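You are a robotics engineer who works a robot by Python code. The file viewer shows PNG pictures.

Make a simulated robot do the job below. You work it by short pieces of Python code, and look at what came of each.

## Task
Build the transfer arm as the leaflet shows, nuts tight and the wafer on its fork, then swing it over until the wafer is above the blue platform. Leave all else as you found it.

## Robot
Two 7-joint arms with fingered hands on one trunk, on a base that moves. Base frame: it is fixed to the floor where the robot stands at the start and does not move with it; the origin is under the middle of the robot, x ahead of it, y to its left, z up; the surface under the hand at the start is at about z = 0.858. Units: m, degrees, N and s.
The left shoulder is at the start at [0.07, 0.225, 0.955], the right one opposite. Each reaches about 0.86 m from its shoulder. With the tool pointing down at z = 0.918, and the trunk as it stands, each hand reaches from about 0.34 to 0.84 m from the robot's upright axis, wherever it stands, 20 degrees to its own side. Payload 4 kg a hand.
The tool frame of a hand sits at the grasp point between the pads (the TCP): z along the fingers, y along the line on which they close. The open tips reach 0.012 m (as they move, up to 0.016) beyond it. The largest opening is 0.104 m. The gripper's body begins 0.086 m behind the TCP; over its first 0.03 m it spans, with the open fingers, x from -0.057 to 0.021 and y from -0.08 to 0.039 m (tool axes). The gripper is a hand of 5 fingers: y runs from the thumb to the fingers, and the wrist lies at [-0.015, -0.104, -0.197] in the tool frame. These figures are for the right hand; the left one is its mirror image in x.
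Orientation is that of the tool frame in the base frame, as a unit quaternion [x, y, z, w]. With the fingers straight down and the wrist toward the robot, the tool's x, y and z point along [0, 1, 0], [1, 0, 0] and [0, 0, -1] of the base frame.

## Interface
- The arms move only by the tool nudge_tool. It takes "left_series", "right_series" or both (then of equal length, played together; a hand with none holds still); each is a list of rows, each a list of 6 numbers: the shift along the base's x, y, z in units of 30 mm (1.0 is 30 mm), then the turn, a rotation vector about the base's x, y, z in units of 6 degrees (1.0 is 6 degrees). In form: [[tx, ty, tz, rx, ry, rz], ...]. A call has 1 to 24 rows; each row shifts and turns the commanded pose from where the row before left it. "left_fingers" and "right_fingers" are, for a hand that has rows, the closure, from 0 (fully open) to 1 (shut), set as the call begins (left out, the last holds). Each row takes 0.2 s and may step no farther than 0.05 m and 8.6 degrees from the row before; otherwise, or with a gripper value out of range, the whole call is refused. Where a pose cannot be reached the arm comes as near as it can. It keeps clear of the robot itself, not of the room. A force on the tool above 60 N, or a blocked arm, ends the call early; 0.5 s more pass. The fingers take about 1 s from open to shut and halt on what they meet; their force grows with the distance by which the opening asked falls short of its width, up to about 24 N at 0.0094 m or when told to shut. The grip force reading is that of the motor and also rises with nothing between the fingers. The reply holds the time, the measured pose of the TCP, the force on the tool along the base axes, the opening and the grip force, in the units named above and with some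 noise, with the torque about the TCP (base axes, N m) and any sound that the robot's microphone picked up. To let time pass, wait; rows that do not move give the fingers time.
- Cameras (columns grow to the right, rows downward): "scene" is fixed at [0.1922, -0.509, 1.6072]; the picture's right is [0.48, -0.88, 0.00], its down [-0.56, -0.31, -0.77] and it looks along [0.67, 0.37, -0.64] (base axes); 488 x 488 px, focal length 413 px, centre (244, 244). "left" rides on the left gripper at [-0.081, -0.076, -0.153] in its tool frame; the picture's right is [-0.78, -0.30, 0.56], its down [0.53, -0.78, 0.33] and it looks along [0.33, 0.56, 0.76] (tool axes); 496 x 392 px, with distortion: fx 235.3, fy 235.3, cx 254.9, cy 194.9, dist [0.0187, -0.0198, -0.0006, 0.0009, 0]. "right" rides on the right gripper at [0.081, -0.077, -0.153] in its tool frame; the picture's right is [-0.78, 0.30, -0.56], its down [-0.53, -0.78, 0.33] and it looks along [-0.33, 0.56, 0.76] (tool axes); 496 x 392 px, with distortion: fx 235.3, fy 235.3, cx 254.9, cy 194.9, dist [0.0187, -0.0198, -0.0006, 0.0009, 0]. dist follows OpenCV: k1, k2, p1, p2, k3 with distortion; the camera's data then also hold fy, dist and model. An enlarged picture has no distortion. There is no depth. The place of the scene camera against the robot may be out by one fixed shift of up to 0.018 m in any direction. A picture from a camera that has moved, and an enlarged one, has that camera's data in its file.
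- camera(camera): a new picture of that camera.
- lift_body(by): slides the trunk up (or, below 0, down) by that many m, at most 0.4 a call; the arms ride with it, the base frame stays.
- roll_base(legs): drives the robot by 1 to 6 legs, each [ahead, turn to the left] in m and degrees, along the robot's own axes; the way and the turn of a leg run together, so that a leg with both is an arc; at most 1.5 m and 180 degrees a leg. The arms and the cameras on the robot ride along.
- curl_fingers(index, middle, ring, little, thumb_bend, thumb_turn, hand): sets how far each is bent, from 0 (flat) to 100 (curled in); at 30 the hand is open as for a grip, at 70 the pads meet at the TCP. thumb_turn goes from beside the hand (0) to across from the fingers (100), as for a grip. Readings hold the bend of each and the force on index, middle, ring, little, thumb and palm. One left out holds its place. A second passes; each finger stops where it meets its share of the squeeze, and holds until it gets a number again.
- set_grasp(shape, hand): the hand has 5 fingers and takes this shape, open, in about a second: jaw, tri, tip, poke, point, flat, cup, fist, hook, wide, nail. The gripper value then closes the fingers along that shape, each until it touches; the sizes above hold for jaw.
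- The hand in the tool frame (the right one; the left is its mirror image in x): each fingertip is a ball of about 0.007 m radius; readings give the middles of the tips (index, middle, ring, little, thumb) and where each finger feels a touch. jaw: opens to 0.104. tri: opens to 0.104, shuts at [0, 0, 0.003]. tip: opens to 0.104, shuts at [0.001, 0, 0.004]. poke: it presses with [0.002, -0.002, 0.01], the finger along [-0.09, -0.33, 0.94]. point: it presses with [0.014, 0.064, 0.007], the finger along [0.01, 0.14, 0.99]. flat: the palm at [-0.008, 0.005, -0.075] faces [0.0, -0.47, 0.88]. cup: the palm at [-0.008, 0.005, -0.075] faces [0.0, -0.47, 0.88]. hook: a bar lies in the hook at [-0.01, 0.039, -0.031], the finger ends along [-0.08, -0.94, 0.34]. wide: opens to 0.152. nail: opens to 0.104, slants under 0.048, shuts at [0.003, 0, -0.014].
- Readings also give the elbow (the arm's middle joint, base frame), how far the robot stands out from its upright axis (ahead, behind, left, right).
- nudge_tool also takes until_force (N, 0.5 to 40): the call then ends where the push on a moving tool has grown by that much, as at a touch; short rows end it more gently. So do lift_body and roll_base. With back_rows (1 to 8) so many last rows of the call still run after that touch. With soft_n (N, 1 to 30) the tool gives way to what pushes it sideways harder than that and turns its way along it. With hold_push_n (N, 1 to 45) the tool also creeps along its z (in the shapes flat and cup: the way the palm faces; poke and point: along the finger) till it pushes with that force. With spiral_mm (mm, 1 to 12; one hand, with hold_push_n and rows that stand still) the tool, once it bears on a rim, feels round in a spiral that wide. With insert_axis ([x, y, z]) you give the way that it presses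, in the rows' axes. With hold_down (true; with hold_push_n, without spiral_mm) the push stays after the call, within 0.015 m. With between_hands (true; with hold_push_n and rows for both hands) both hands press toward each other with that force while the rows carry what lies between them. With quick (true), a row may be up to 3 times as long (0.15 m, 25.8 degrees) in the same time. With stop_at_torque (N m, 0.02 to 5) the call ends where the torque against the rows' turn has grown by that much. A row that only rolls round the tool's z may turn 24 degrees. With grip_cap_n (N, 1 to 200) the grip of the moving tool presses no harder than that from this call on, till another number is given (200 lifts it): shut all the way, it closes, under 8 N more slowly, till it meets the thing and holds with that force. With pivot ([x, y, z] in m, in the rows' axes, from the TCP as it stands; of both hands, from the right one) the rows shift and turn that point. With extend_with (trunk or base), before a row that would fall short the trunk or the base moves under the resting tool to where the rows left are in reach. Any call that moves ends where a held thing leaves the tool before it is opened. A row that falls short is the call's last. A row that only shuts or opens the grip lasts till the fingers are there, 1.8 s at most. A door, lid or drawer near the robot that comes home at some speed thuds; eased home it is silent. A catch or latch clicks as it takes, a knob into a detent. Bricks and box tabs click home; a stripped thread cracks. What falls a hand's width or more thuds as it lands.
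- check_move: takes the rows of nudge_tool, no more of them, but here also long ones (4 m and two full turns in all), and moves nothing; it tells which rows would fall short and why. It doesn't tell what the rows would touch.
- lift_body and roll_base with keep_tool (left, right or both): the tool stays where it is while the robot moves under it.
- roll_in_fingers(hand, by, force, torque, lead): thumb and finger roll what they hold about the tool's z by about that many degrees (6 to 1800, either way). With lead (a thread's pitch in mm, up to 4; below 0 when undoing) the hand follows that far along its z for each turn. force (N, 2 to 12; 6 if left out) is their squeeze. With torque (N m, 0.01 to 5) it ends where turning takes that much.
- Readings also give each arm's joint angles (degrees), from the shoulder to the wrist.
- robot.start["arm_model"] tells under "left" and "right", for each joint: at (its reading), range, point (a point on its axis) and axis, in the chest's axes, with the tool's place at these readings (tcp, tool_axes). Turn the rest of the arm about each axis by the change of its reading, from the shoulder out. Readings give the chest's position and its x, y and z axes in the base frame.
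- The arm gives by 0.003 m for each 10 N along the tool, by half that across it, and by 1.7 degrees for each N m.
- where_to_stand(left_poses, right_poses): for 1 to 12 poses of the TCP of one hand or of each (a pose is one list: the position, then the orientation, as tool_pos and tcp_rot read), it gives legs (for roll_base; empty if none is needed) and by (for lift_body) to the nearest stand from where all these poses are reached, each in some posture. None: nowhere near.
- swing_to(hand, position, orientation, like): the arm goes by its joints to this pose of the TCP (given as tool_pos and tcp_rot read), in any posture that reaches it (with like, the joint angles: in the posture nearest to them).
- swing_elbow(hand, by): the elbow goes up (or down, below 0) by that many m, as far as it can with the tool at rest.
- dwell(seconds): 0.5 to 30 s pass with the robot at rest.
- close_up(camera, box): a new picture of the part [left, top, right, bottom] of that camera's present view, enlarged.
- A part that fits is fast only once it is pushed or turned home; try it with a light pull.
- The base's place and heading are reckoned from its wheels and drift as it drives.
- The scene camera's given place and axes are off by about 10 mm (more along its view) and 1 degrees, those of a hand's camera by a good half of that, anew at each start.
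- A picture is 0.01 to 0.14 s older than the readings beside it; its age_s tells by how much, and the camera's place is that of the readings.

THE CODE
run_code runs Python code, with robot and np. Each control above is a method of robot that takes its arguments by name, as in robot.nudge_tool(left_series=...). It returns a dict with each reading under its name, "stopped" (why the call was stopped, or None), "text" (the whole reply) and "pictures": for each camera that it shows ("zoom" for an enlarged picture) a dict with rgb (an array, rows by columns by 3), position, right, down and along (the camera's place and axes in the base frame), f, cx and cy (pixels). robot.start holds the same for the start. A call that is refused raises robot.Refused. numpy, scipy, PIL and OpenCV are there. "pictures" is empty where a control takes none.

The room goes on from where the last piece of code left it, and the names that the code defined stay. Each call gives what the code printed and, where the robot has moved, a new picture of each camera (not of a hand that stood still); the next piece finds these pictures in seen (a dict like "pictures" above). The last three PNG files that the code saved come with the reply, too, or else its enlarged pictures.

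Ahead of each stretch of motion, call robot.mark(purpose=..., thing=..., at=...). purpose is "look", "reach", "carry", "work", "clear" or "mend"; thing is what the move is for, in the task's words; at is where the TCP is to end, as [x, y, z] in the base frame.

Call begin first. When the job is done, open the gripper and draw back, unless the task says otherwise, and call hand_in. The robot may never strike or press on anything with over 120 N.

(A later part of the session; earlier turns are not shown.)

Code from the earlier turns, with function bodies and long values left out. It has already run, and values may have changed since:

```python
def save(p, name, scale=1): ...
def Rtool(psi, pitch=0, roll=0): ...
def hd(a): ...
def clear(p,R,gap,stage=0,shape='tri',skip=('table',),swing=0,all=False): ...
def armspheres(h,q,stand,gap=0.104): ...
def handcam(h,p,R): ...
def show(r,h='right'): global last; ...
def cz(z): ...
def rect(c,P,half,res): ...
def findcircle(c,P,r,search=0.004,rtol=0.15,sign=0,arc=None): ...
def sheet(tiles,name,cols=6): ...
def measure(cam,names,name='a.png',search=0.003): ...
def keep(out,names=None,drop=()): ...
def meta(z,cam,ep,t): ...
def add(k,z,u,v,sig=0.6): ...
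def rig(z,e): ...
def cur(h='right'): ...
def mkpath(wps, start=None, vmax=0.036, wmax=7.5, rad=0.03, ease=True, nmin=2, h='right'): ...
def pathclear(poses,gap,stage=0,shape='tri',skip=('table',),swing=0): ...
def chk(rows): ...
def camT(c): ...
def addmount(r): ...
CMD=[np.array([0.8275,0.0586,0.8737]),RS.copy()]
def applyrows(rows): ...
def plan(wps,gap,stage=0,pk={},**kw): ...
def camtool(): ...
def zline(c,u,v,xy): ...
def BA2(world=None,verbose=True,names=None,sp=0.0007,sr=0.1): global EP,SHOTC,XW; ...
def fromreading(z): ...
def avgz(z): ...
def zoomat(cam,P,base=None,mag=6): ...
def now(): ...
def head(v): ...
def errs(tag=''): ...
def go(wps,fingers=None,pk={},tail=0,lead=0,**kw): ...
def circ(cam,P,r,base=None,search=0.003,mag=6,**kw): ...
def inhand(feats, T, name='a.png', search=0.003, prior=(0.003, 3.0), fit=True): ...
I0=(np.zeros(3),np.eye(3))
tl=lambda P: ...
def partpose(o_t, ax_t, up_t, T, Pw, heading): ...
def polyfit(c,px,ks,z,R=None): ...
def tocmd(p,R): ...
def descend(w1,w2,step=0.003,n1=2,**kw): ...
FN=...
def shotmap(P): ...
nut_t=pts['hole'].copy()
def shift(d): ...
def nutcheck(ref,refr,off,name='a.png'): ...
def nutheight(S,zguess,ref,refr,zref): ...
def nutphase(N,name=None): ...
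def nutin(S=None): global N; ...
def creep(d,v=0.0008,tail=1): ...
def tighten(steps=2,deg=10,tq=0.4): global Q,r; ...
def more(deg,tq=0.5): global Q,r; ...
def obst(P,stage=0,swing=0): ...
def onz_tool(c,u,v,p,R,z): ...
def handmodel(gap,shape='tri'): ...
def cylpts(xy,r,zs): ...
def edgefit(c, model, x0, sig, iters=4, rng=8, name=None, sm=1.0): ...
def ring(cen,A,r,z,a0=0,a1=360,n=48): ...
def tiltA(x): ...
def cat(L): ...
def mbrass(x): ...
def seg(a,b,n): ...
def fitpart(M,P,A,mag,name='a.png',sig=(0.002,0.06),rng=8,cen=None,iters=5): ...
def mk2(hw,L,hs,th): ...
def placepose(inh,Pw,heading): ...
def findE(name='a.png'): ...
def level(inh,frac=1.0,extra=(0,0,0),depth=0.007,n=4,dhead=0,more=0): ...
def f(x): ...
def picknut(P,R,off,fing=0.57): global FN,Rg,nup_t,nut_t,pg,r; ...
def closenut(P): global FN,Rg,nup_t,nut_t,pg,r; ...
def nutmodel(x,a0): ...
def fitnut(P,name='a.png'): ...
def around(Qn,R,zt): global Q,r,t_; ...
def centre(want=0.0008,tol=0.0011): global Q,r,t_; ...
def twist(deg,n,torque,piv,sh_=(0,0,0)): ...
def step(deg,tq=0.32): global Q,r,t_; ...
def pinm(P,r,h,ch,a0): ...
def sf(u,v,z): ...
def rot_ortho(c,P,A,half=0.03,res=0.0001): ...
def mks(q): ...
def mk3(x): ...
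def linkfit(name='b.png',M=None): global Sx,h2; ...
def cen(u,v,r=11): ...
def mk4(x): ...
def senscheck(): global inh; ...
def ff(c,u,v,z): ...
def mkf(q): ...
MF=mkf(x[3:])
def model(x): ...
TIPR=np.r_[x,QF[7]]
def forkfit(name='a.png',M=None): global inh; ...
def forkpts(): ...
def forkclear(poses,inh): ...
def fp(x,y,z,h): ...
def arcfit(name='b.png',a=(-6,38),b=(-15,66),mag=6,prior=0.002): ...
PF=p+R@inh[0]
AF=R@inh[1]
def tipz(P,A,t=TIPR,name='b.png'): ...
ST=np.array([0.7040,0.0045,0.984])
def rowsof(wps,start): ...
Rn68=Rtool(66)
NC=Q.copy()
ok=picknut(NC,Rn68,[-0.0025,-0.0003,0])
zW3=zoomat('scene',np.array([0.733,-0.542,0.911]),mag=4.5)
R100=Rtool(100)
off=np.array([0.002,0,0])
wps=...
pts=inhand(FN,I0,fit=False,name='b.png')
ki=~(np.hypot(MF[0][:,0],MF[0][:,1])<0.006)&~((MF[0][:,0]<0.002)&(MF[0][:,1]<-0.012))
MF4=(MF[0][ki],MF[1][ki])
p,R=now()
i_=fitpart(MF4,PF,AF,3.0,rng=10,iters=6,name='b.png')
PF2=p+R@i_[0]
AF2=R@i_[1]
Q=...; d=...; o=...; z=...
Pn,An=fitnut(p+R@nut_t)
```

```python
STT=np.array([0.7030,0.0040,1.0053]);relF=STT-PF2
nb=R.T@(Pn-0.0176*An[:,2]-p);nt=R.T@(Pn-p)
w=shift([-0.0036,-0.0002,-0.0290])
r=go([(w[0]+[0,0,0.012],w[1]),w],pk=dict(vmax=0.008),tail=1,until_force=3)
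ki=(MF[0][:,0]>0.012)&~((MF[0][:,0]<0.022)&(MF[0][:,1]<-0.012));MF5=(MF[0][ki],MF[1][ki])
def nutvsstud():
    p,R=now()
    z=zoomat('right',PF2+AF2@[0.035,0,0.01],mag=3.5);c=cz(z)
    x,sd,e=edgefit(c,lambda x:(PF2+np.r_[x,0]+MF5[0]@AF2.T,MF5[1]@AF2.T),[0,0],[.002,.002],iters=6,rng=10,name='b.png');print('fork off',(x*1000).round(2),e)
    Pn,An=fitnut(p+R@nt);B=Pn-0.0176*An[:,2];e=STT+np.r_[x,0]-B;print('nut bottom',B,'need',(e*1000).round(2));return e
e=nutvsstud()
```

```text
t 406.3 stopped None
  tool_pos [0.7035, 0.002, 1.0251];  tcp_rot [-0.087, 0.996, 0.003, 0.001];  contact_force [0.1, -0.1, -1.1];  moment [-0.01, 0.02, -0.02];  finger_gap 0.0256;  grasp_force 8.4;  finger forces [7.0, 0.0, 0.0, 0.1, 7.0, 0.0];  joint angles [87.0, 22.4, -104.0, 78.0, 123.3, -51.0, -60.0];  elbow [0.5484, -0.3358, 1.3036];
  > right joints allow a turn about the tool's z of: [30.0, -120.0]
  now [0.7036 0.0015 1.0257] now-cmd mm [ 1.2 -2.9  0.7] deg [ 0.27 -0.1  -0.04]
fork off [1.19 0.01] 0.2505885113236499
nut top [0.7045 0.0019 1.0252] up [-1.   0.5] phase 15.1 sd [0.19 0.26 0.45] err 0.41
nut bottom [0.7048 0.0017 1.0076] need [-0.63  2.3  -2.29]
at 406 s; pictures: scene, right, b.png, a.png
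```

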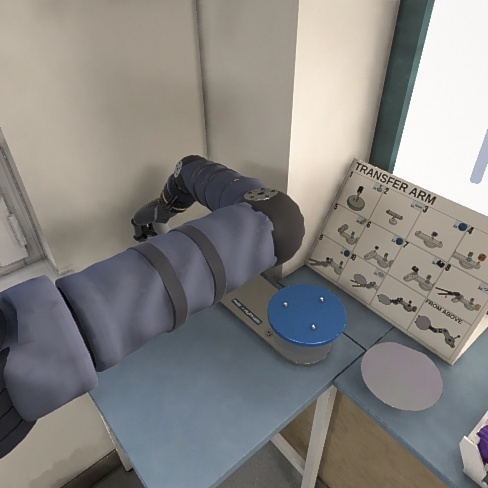

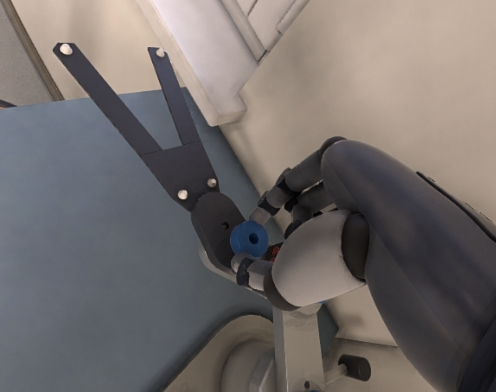

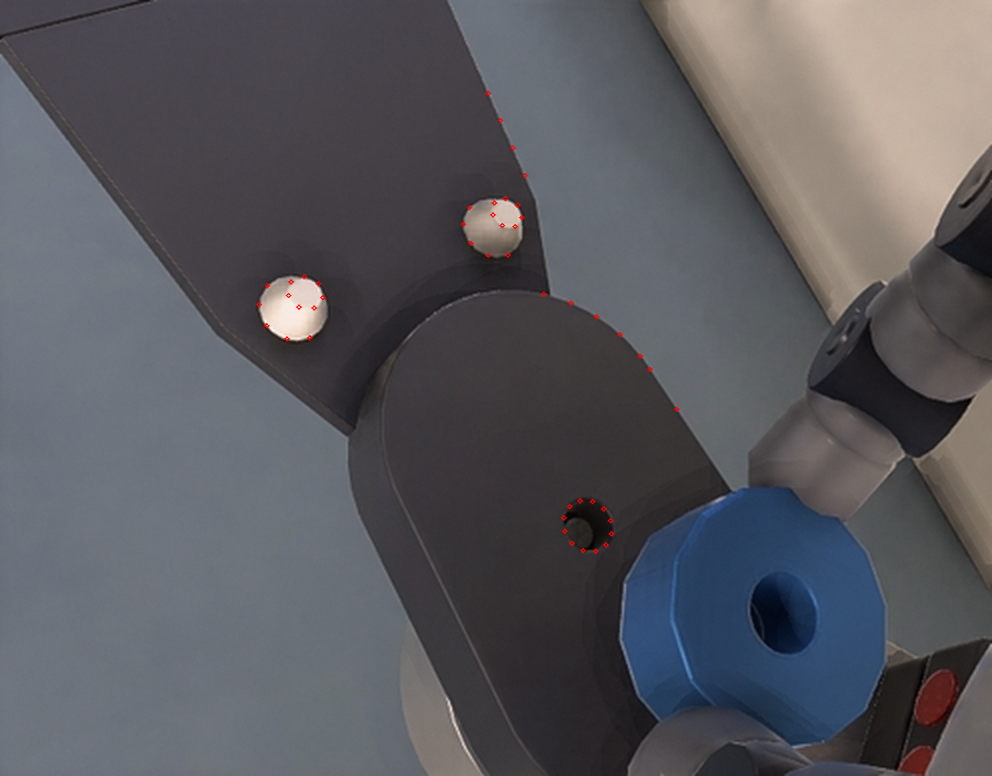

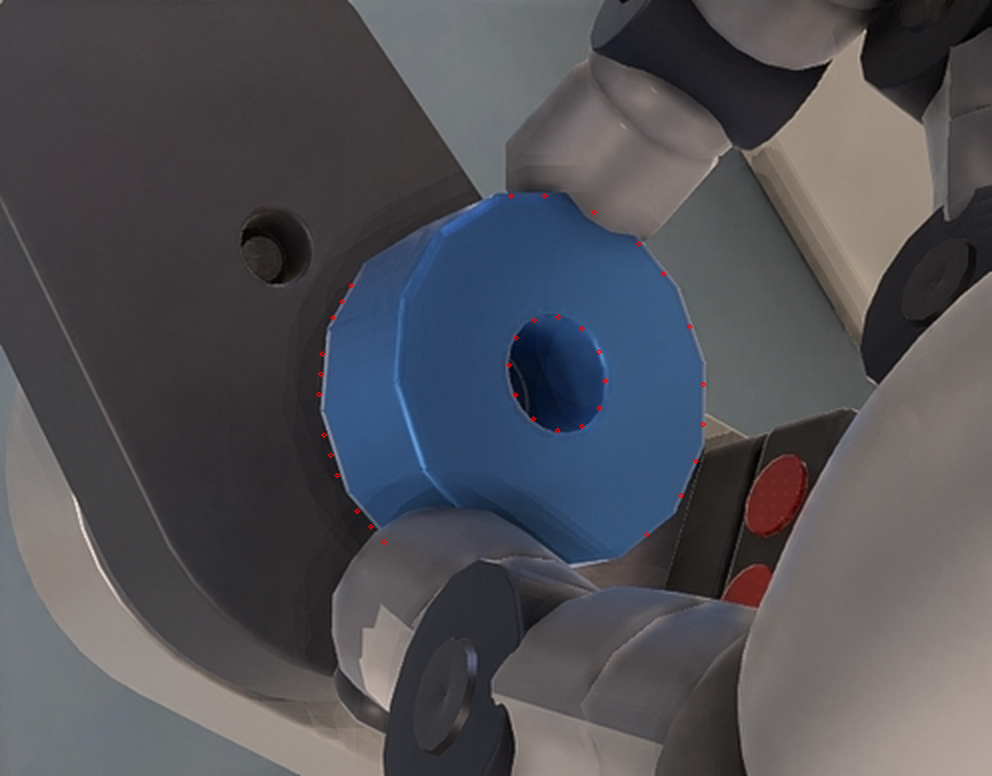

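```python
r=creep([-0.0006,0.0020,-0.0005]);e=nutvsstud()
```

```text
t 407.2 stopped None
  tool_pos [0.7002, 0.0065, 1.0247];  tcp_rot [-0.087, 0.996, 0.003, 0.0];  contact_force [-0.4, -0.2, -0.5];  moment [-0.02, -0.02, -0.01];  finger_gap 0.0256;  grasp_force 8.1;  finger forces [7.0, 0.0, 0.0, 0.1, 6.9, 0.0];  joint angles [87.1, 22.0, -104.0, 78.3, 123.0, -50.7, -59.3];  elbow [0.5523, -0.3319, 1.3055];
  > right joints allow a turn about the tool's z of: [30.0, -120.0]
  now [0.7002 0.0062 1.025 ] now-cmd mm [-1.6 -0.1  0.5] deg [ 0.31 -0.02 -0.02]
fork off [-0.53  0.36] 0.2820186345530373
nut top [0.7014 0.007  1.0238] up [-0.4 -0.5] phase 14.3 sd [0.16 0.22 0.39] err 0.45
nut bottom [0.7015 0.0072 1.0062] need [ 0.93 -2.8  -0.9 ]
at 407 s; pictures: scene, right, b.png, a.png
```

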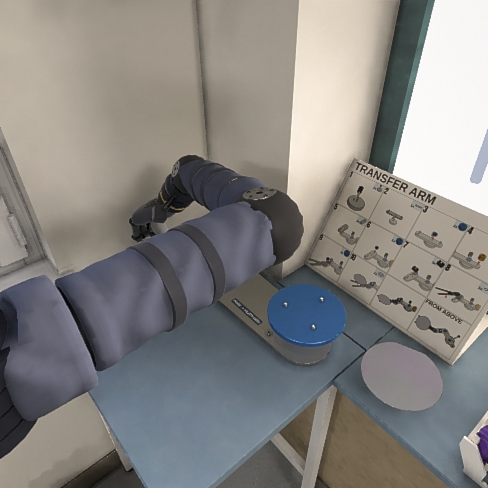

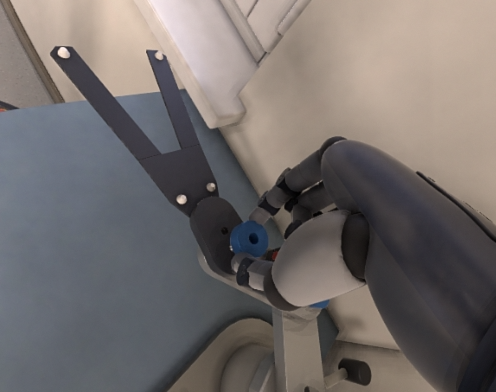

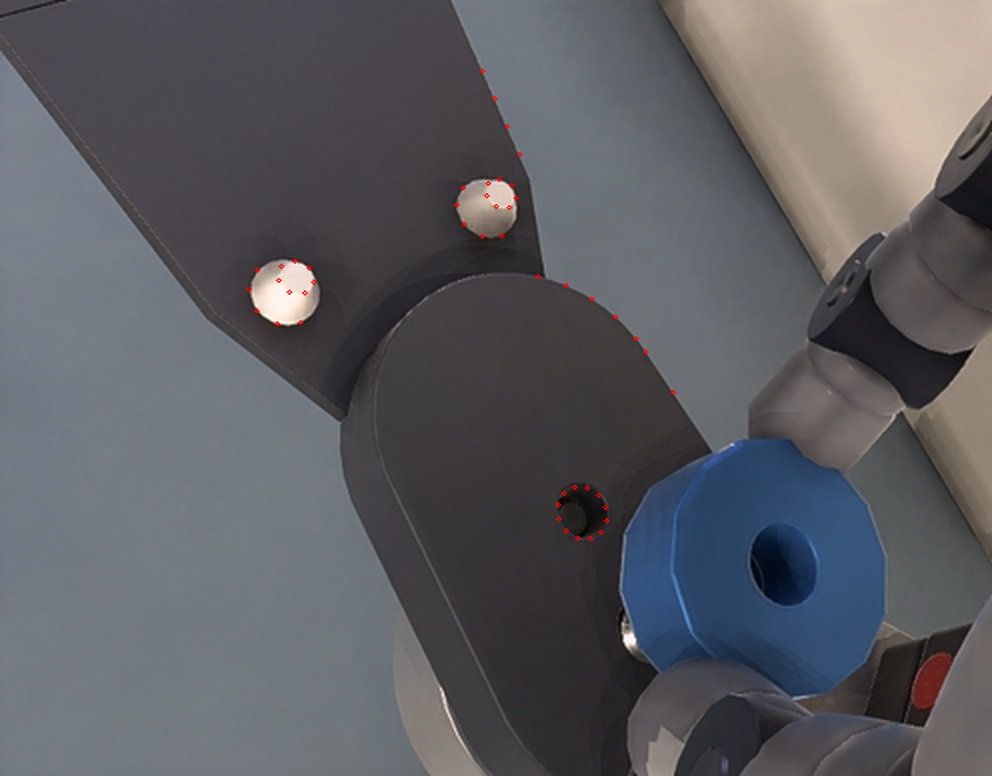

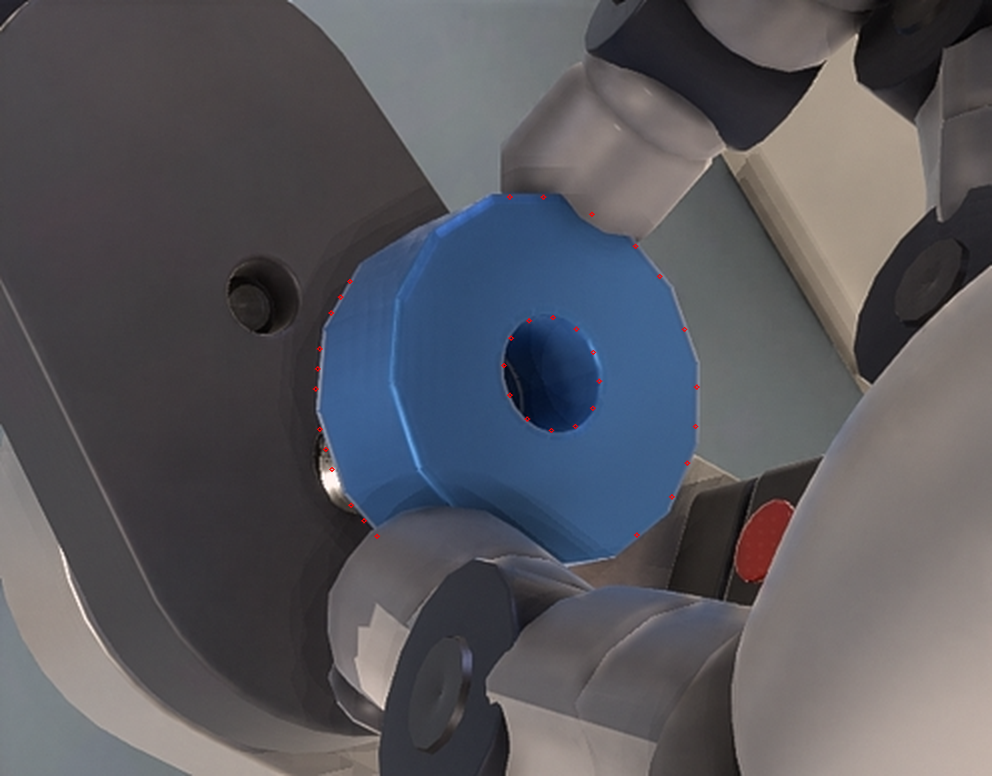

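```python
r=creep([0.0005,-0.0012,0.0],v=0.0004,tail=1);e=nutvsstud()
```

```text
t 408.3 stopped None
  tool_pos [0.7005, 0.0042, 1.0258];  tcp_rot [-0.087, 0.996, 0.003, 0.001];  contact_force [-0.2, 1.0, -0.4];  moment [0.02, -0.01, -0.01];  finger_gap 0.0256;  grasp_force 7.8;  finger forces [7.1, 0.0, 0.0, 0.0, 7.1, 0.0];  joint angles [87.1, 22.3, -103.9, 78.4, 123.0, -50.9, -59.5];  elbow [0.549, -0.3357, 1.3036];
  > right joints allow a turn about the tool's z of: [30.0, -120.0]
  now [0.7012 0.0036 1.026 ] now-cmd mm [-1.1 -1.5  1.5] deg [ 0.35 -0.11 -0.01]
fork off [0.19 0.15] 0.28788956902216767
nut top [0.702  0.0038 1.026 ] up [-0.8  0.6] phase 15.3 sd [0.16 0.2  0.37] err 0.65
nut bottom [0.7022 0.0036 1.0084] need [ 0.98  0.55 -3.07]
at 408 s; pictures: scene, b.png, a.png
```

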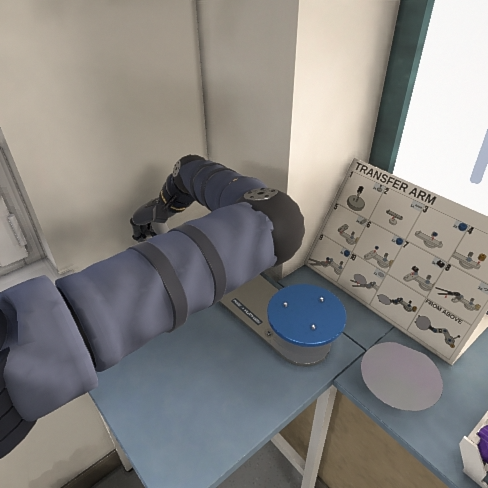

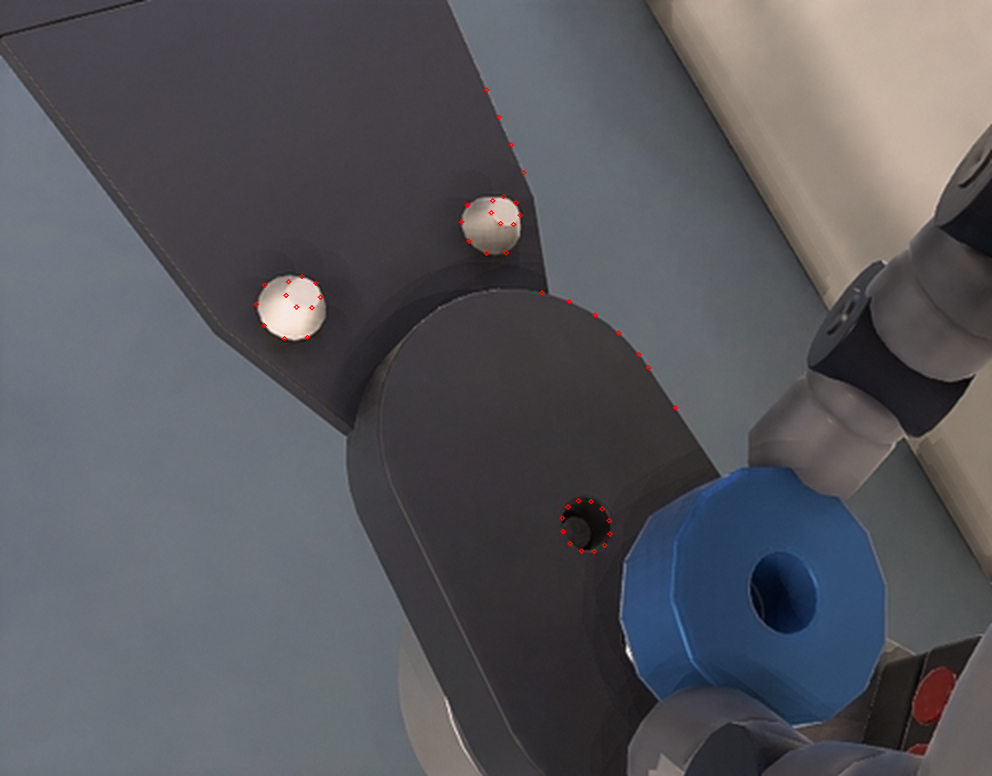

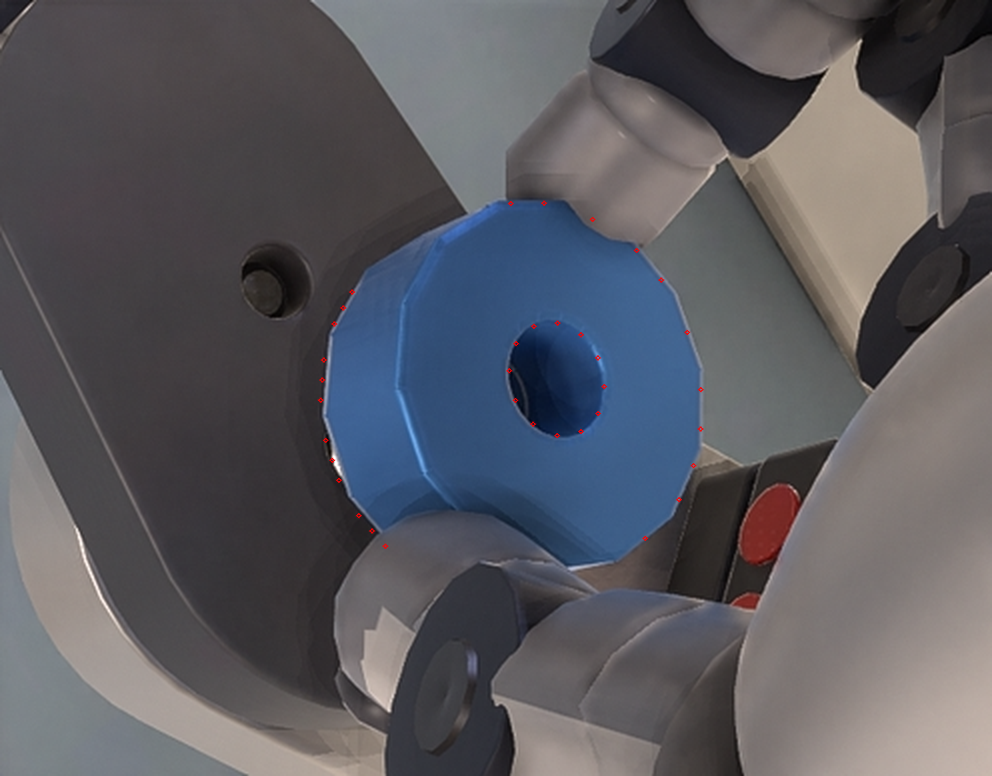

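```python
w1=shift([0.0004,0.0003,-0.0012]);w2=(w1[0]+[0,0,-0.012],w1[1])
r=descend(w1,w2,step=0.0009,n1=2,until_force=3)
e=nutvsstud()
```

```text
t 411.7 stopped stopped in row 14 (right hand): the force on the tool changed by as much as was asked; the commanded pose now lies on the row's line, as far along as the tool got
  tool_pos [0.7017, 0.0045, 1.0172];  tcp_rot [-0.087, 0.996, 0.003, 0.001];  contact_force [-0.3, -0.7, 2.6];  moment [0.0, -0.05, 0.02];  finger_gap 0.0225;  grasp_force 8.6;  finger forces [6.7, 0.0, 0.0, 0.0, 7.1, 0.1];  joint angles [87.0, 21.6, -105.3, 77.5, 124.3, -49.9, -60.8];  elbow [0.5503, -0.3327, 1.3012];
  > right joints allow a turn about the tool's z of: [30.0, -120.0]
  > stopped in row 14 (right hand): the force on the tool changed by as much as was asked; the commanded pose now lies on the row's line, as far along as the tool got
  now [0.7016 0.0047 1.0168] now-cmd mm [0. 0. 0.] deg [0. 0. 0.]
fork off [-0.25  0.41] 0.2713457654406106
nut top [0.7024 0.0043 1.0174] up [-0.6  0.8] phase 15.8 sd [0.18 0.23 0.41] err 0.50
nut bottom [0.7026 0.0041 0.9998] need [0.12 0.35 5.54]
at 412 s; pictures: scene, right, b.png, a.png
```

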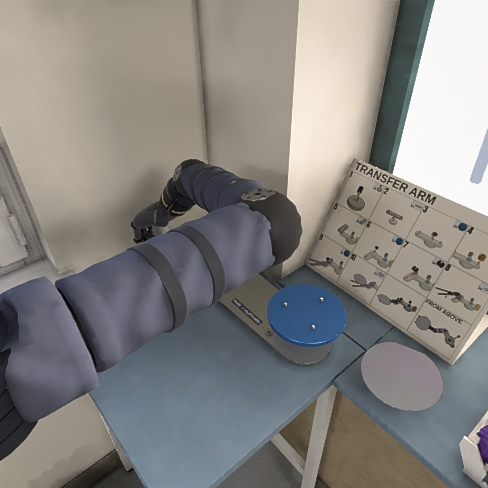

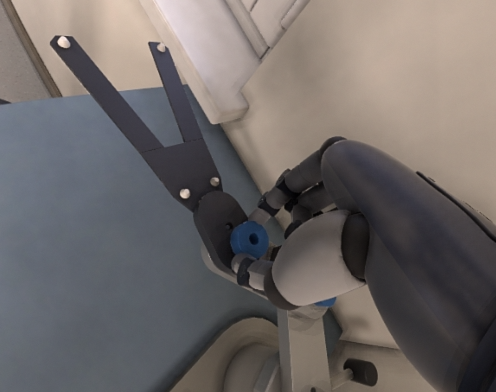

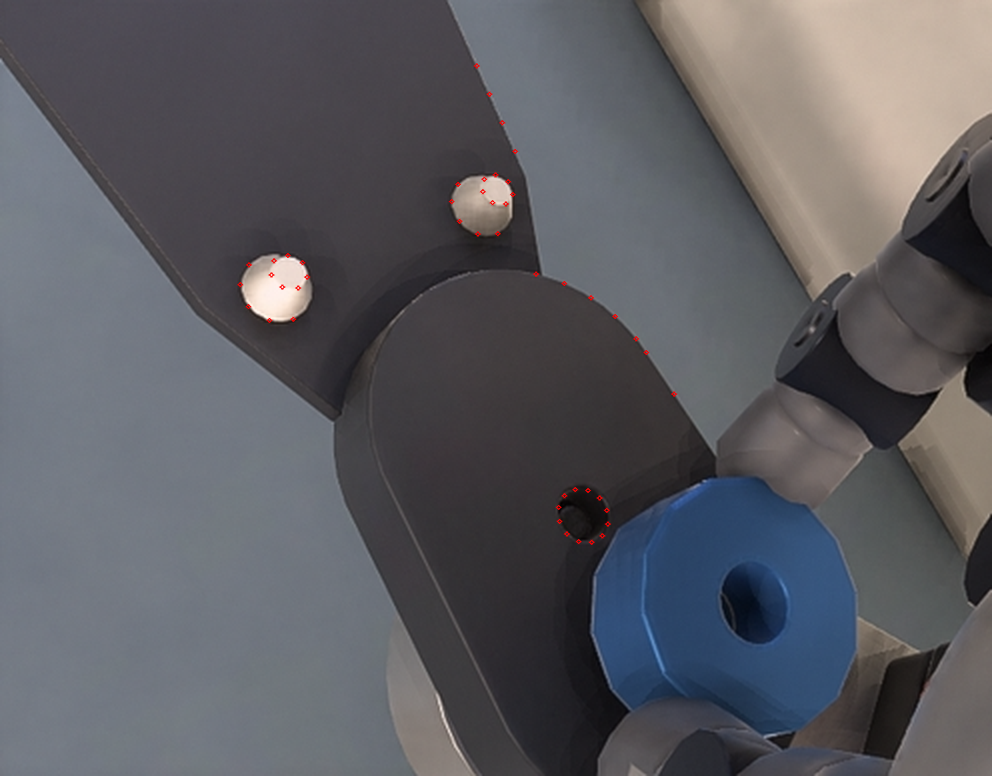

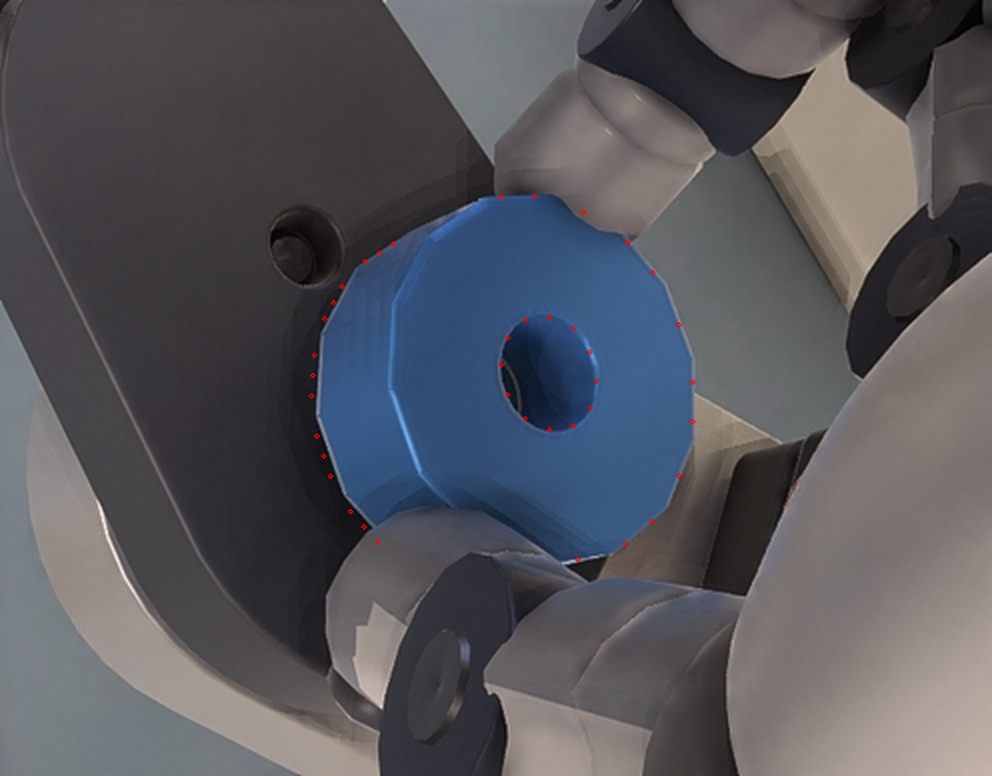

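```python
robot.mark(purpose='work',thing='nut',at=[0.7016,0.0047,1.0125])
r=robot.roll_in_fingers(hand='right',by=1400,force=9,torque=0.08,lead=1.25);show(r);CMD[:]=now()
p,R=now();Pn,An=fitnut(np.r_[Pn[:2],p[2]+0.0005])
i_=fitpart(MF5,PF2,AF2,3.0,rng=12,iters=6,name='b.png');PF3=p+R@i_[0];AF3=R@i_[1]
print('tips',tipz(PF3,AF3,name='c.png'),tipz(PF3,AF3,TIPR*[1,-1,1],name='c.png'))
```

```text
t 463.2 stopped the twist at the wrist rose to the torque asked for
  tool_pos [0.7025, 0.0063, 1.0117];  tcp_rot [-0.087, 0.996, 0.003, 0.0];  contact_force [0.0, -0.2, 0.0];  moment [-0.02, -0.01, 0.01];  finger_gap 0.0316;  grasp_force 0.1;  finger forces [0.0, 0.0, 0.0, 0.1, 0.0, 0.0];  joint angles [86.4, 21.5, -105.3, 77.1, 124.0, -49.7, -61.0];  elbow [0.5503, -0.3285, 1.2972];
  > fingers rolled: 1162.0
  > strokes: 26
  > stopped: the twist at the wrist rose to the torque asked for
nut top [0.7025 0.005  1.0124] up [-0.5  0.2] phase 19.9 sd [0.16 0.2  0.35] err 0.50
part at [0.7029 0.0055 0.9815] heading 154.52 up [-1.01 -0.2 ] sd [0.08 0.29 0.44] [0.25 0.36 0.18] err 0.26
tips [0.5358 0.13   0.9853] [0.5007 0.0551 0.9905]
at 463 s; pictures: scene, right, a.png, b.png, c.png
```

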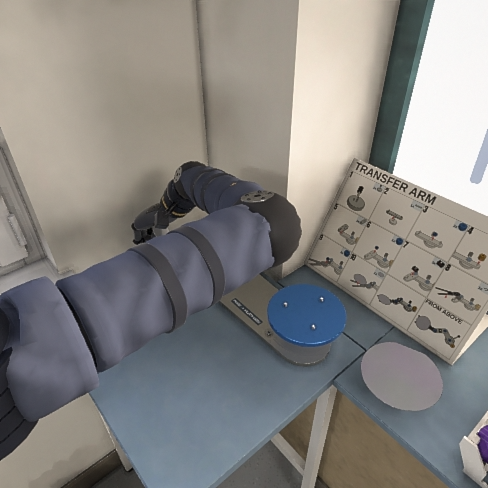

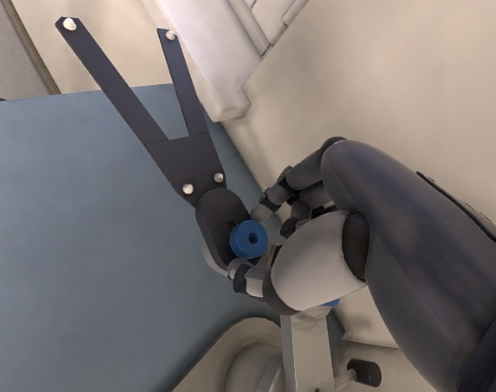

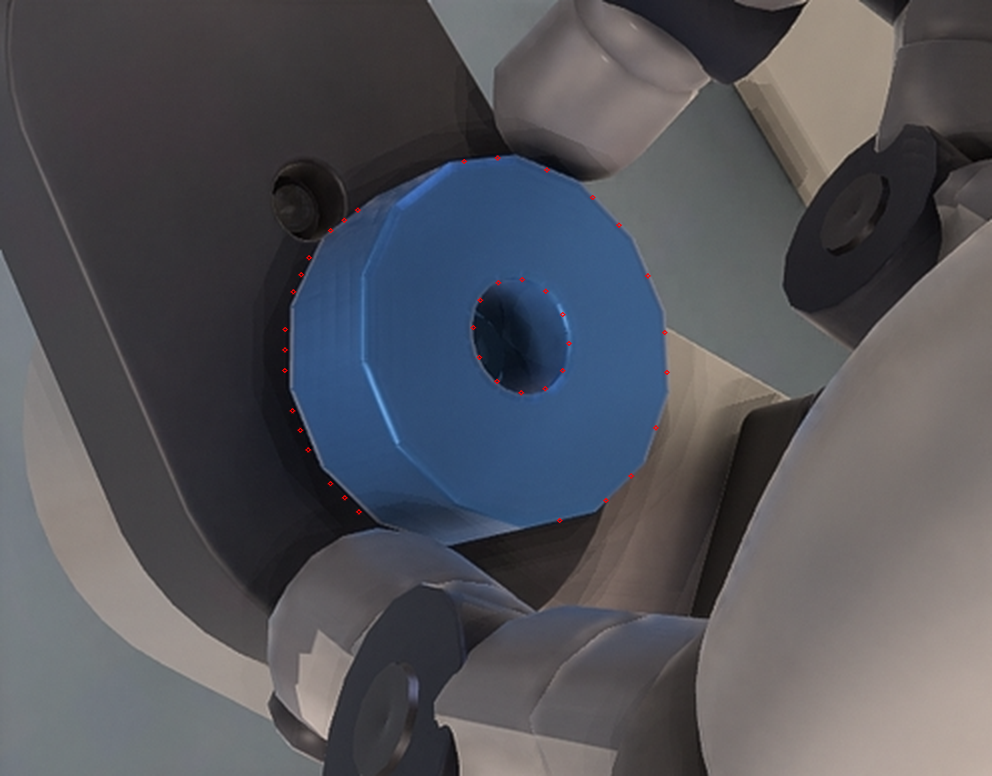

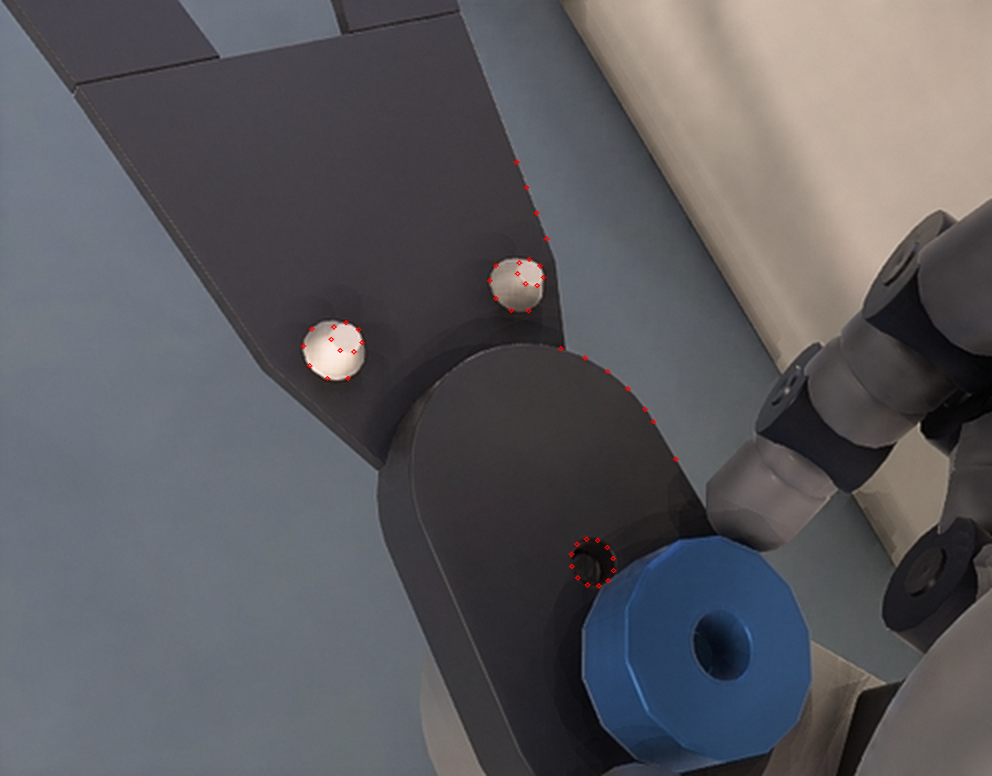

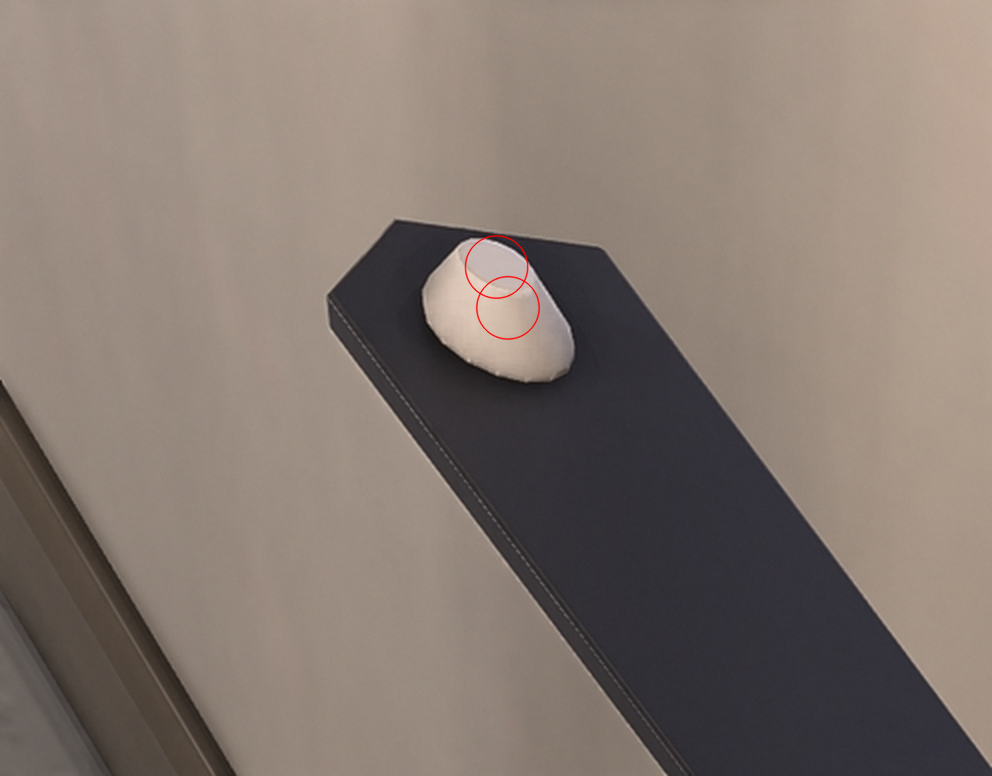

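```python
N=np.r_[Pn[:2],1.0126]
r=go([shift([0,0,0.027])],fingers=0.62,pk=dict(vmax=0.012))
r=robot.set_grasp(shape='tri',hand='right');show(r)
around(N,Rtool(100),1.010)
print(centre())
z=zoomat('right',N,mag=4);save(z,'a.png',2)
```

```text
t 464.4 stopped None
  tool_pos [0.7016, 0.0056, 1.0383];  tcp_rot [-0.087, 0.996, 0.003, 0.001];  contact_force [0.6, 0.0, -0.7];  moment [0.02, 0.01, -0.01];  finger_gap 0.0393;  grasp_force 0.1;  finger forces [0.0, 0.0, 0.0, 0.0, 0.0, 0.0];  joint angles [88.8, 22.3, -104.0, 78.9, 124.0, -51.4, -58.8];  elbow [0.5517, -0.3336, 1.3129];
  > right joints allow a turn about the tool's z of: [30.0, -120.0]
  now [0.7016 0.0052 1.0382] now-cmd mm [-1.  -0.1 -0.6] deg [ 0.07 -0.09  0.06]
t 465.3 stopped None
  tool_pos [0.7016, 0.0055, 1.0383];  tcp_rot [-0.087, 0.996, 0.003, 0.001];  contact_force [-1.2, 0.4, -0.5];  moment [0.02, -0.02, 0.0];  finger_gap 0.1014;  grasp_force 0.0;  finger forces [0.0, 0.0, 0.0, 0.0, 0.0, 0.0];  joint angles [88.8, 22.4, -104.0, 78.9, 124.0, -51.5, -58.8];  elbow [0.5517, -0.3336, 1.3129];
t 467.0 stopped None
  tool_pos [0.701, 0.0043, 1.0093];  tcp_rot [-0.087, 0.996, -0.002, 0.001];  contact_force [0.5, 0.3, 1.0];  moment [0.01, -0.01, 0.02];  finger_gap 0.0444;  grasp_force 0.0;  finger forces [0.0, 0.1, 0.1, 0.0, 0.0, 0.0];  joint angles [86.0, 21.3, -105.2, 77.1, 123.1, -49.5, -60.5];  elbow [0.5498, -0.3256, 1.2974];
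  > right joints allow a turn about the tool's z of: [30.0, -120.0]
  now [0.7022 0.0046 1.0102] now-cmd mm [-1.2 -1.   0.2] deg [-0.17 -0.21 -0.06]
nut in tool [-0.001  -0.0008 -0.0024]
t 467.8 stopped None
  tool_pos [0.7033, 0.004, 1.0094];  tcp_rot [-0.087, 0.996, -0.001, 0.001];  contact_force [0.0, -0.3, 0.5];  moment [0.01, -0.04, -0.01];  finger_gap 0.0444;  grasp_force 0.0;  finger forces [0.0, 0.1, 0.0, 0.0, 0.1, 0.1];  joint angles [85.9, 21.2, -105.1, 76.7, 123.2, -49.8, -60.8];  elbow [0.5504, -0.3278, 1.2982];
  > right joints allow a turn about the tool's z of: [30.0, -110.0]
  now [0.7036 0.0046 1.0095] now-cmd mm [-1.3 -1.1 -0.5] deg [-0.14 -0.19 -0.03]
nut in tool [ 0.0011 -0.0007 -0.0031]
True
at 468 s; pictures: scene, right, a.png
```

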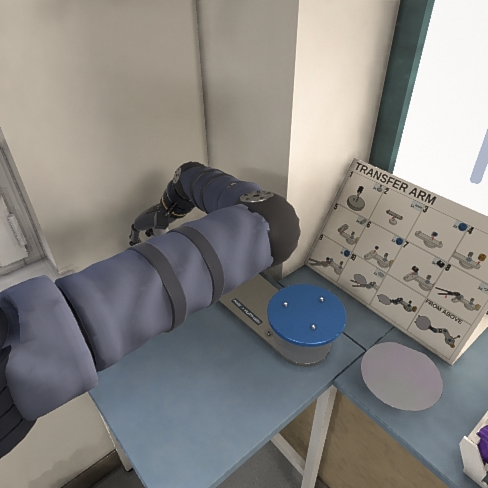

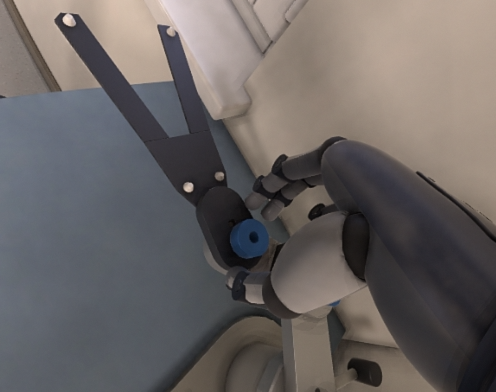

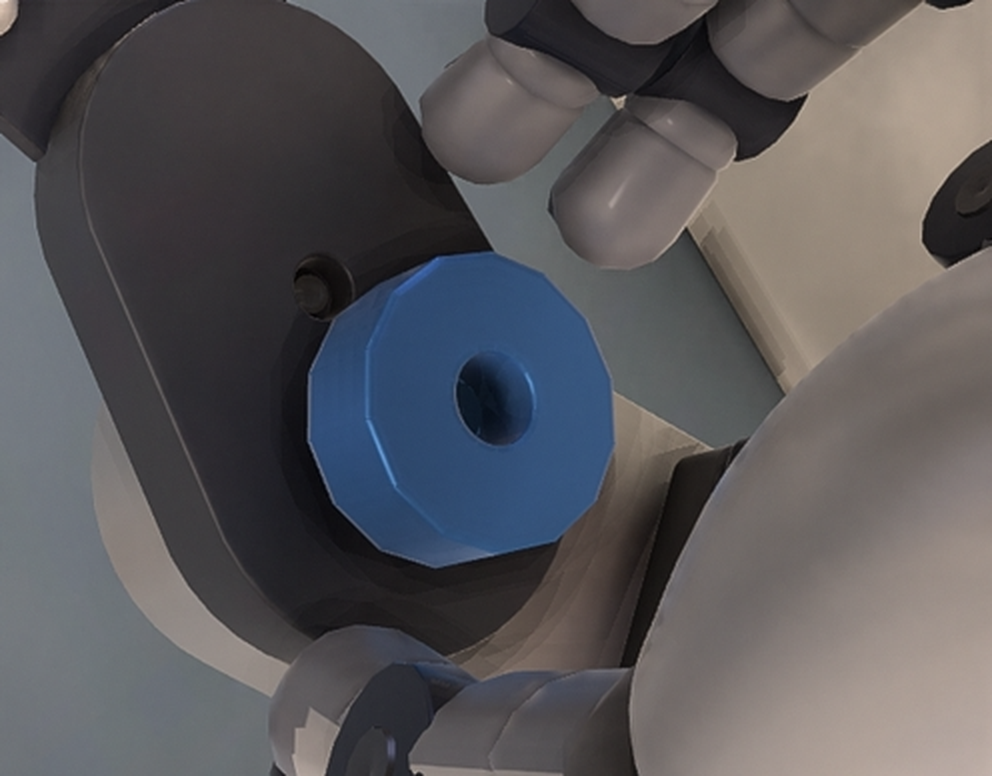

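```python
r=robot.nudge_tool(right_series=[[0]*6]*9,right_fingers=1.0,grip_cap_n=200);show(r);print(r['right_fingertips'])
Q,t_=nutin();print(t_,'phase',nutphase(Q,'b.png'))
for d in (12,11,11):
    if step(d): break
z=zoomat('right',N,mag=4);save(z,'a.png',2)
```

```text
t 470.5 stopped None
  tool_pos [0.7034, 0.0037, 1.0089];  tcp_rot [-0.087, 0.996, -0.001, 0.001];  contact_force [-1.3, -1.3, -0.7];  moment [0.02, 0.02, -0.01];  finger_gap 0.0179;  grasp_force 24.0;  finger forces [12.4, 8.9, 0.0, 0.0, 23.3, 0.0];  joint angles [85.9, 21.2, -105.1, 76.6, 123.2, -49.8, -60.9];  elbow [0.5511, -0.3274, 1.2965];
  > right joints allow a turn about the tool's z of: [30.0, -110.0]
[[0.009, 0.0159, 0.0043], [-0.0088, 0.0154, 0.0025], [-0.0244, -0.0046, -0.0644], [-0.036, -0.0049, -0.0707], [-0.0001, -0.0178, 0.0023]]
[ 0.0011 -0.0002 -0.0037] phase (np.float64(20.0), np.float64(0.014))
t 471.9 stopped None
  tool_pos [0.7026, 0.0062, 1.009];  tcp_rot [0.013, 1.0, -0.001, -0.003];  contact_force [-3.9, -0.6, 0.1];  moment [0.02, 0.07, 0.2];  finger_gap 0.0173;  grasp_force 24.9;  finger forces [15.2, 11.0, 0.0, 0.0, 24.3, 0.0];  joint angles [88.5, 23.3, -109.0, 82.8, 118.2, -40.5, -45.3];  elbow [0.5453, -0.3417, 1.3125];
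  > right joints allow a turn about the tool's z of: [20.0, -130.0]
psi 88.5 [0.0079, 0.0154, 0.0032] [-0.0044, -0.0182, 0.002]
    [-0.0007 -0.     -0.0031] phase (np.float64(18.5), np.float64(0.014))
t 473.2 stopped None
  tool_pos [0.7019, 0.0047, 1.0097];  tcp_rot [0.108, 0.994, -0.001, 0.0];  contact_force [-2.6, -1.3, -0.6];  moment [0.02, 0.03, 0.24];  finger_gap 0.0169;  grasp_force 23.9;  finger forces [16.0, 9.1, 0.1, 0.0, 24.8, 0.0];  joint angles [94.9, 23.1, -117.4, 88.5, 113.7, -30.0, -27.7];  elbow [0.5484, -0.3413, 1.3329];
  > right joints allow a turn about the tool's z of: [10.0, -140.0]
psi 77.6 [0.0079, 0.0154, 0.0032] [-0.0029, -0.0181, 0.0029]
    [-0.0001 -0.0001 -0.0031] phase (np.float64(6.0), np.float64(0.014))
t 474.6 stopped None
  tool_pos [0.7002, 0.0063, 1.0095];  tcp_rot [0.2, 0.98, -0.001, -0.004];  contact_force [-3.7, 0.1, -0.6];  moment [-0.01, 0.01, 0.3];  finger_gap 0.0169;  grasp_force 23.1;  finger forces [15.5, 10.8, 0.0, 0.0, 22.2, 0.0];  joint angles [101.8, 20.1, -127.3, 92.8, 105.0, -20.1, -4.2];  elbow [0.5498, -0.3252, 1.373];
  > right joints allow a turn about the tool's z of: [0.0, -150.0]
psi 66.8 [0.0079, 0.0154, 0.0032] [0.0017, -0.0187, 0.0033]
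    [-0.0011 -0.0005 -0.0032] phase (np.float64(25.5), np.float64(0.014))
at 475 s; pictures: scene, right, b.png, a.png
```

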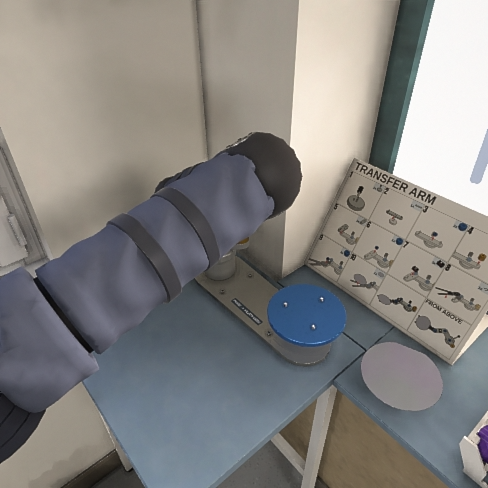

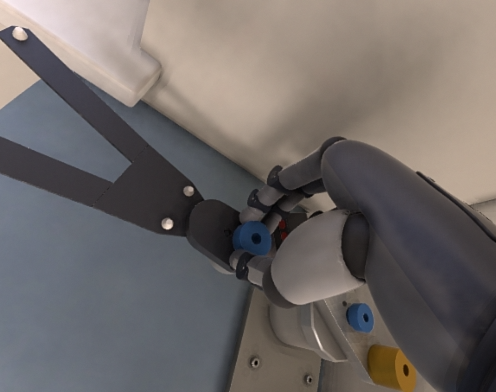

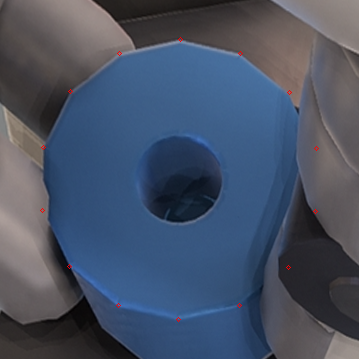

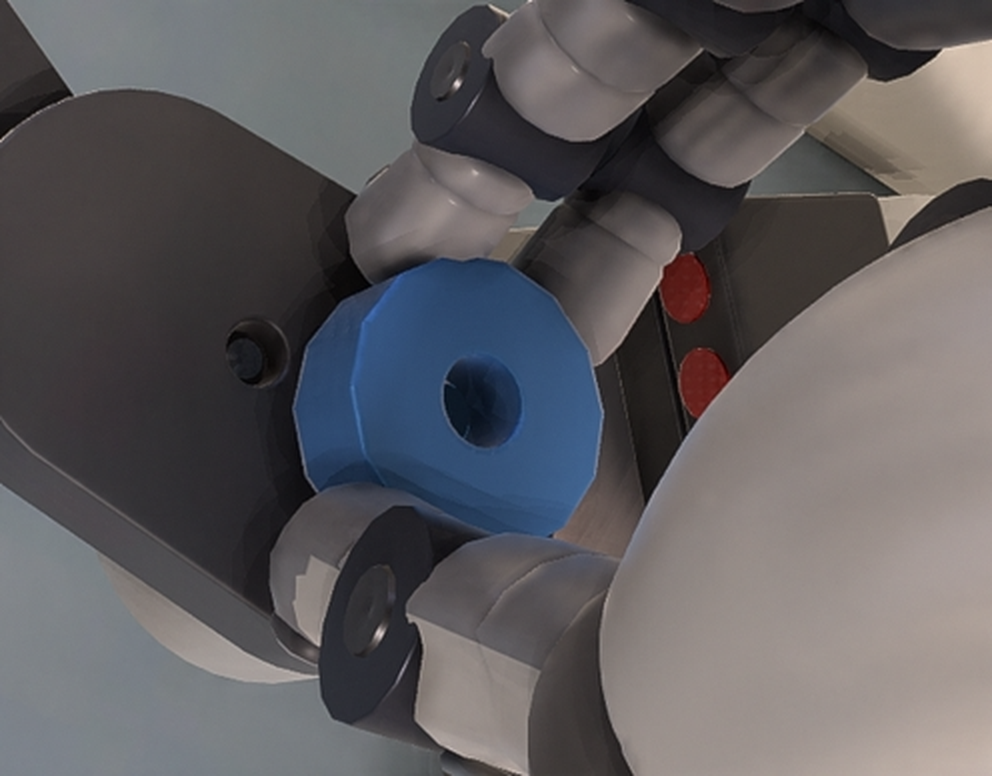

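```python
p,R=now()
r=twist(-5,3,0.06,(Q-p)*[1,1,0],R@[-0.0005,0,0]);Q,t_=nutin();print('   ',t_,'phase',nutphase(Q,'b.png'))
z=zoomat('right',N,mag=4);save(z,'a.png',2)
```

```text
t 475.7 stopped None
  tool_pos [0.7, 0.0066, 1.0094];  tcp_rot [0.243, 0.97, 0.002, -0.005];  contact_force [-6.0, 0.9, -0.3];  moment [-0.03, 0.05, 0.29];  finger_gap 0.0168;  grasp_force 24.1;  finger forces [16.2, 11.4, 0.0, 0.0, 23.3, 0.1];  joint angles [101.8, 19.9, -128.3, 94.5, 91.4, -18.8, 13.2];  elbow [0.5529, -0.3254, 1.3771];
  > right joints allow a turn about the tool's z of: [0.0, 0.0]
psi 61.9 [0.0081, 0.0143, 0.0042] [0.0007, -0.0192, 0.0025]
    [-0.0019 -0.0001 -0.0024] phase (np.float64(22.5), np.float64(0.014))
at 476 s; pictures: scene, right, b.png, a.png
```

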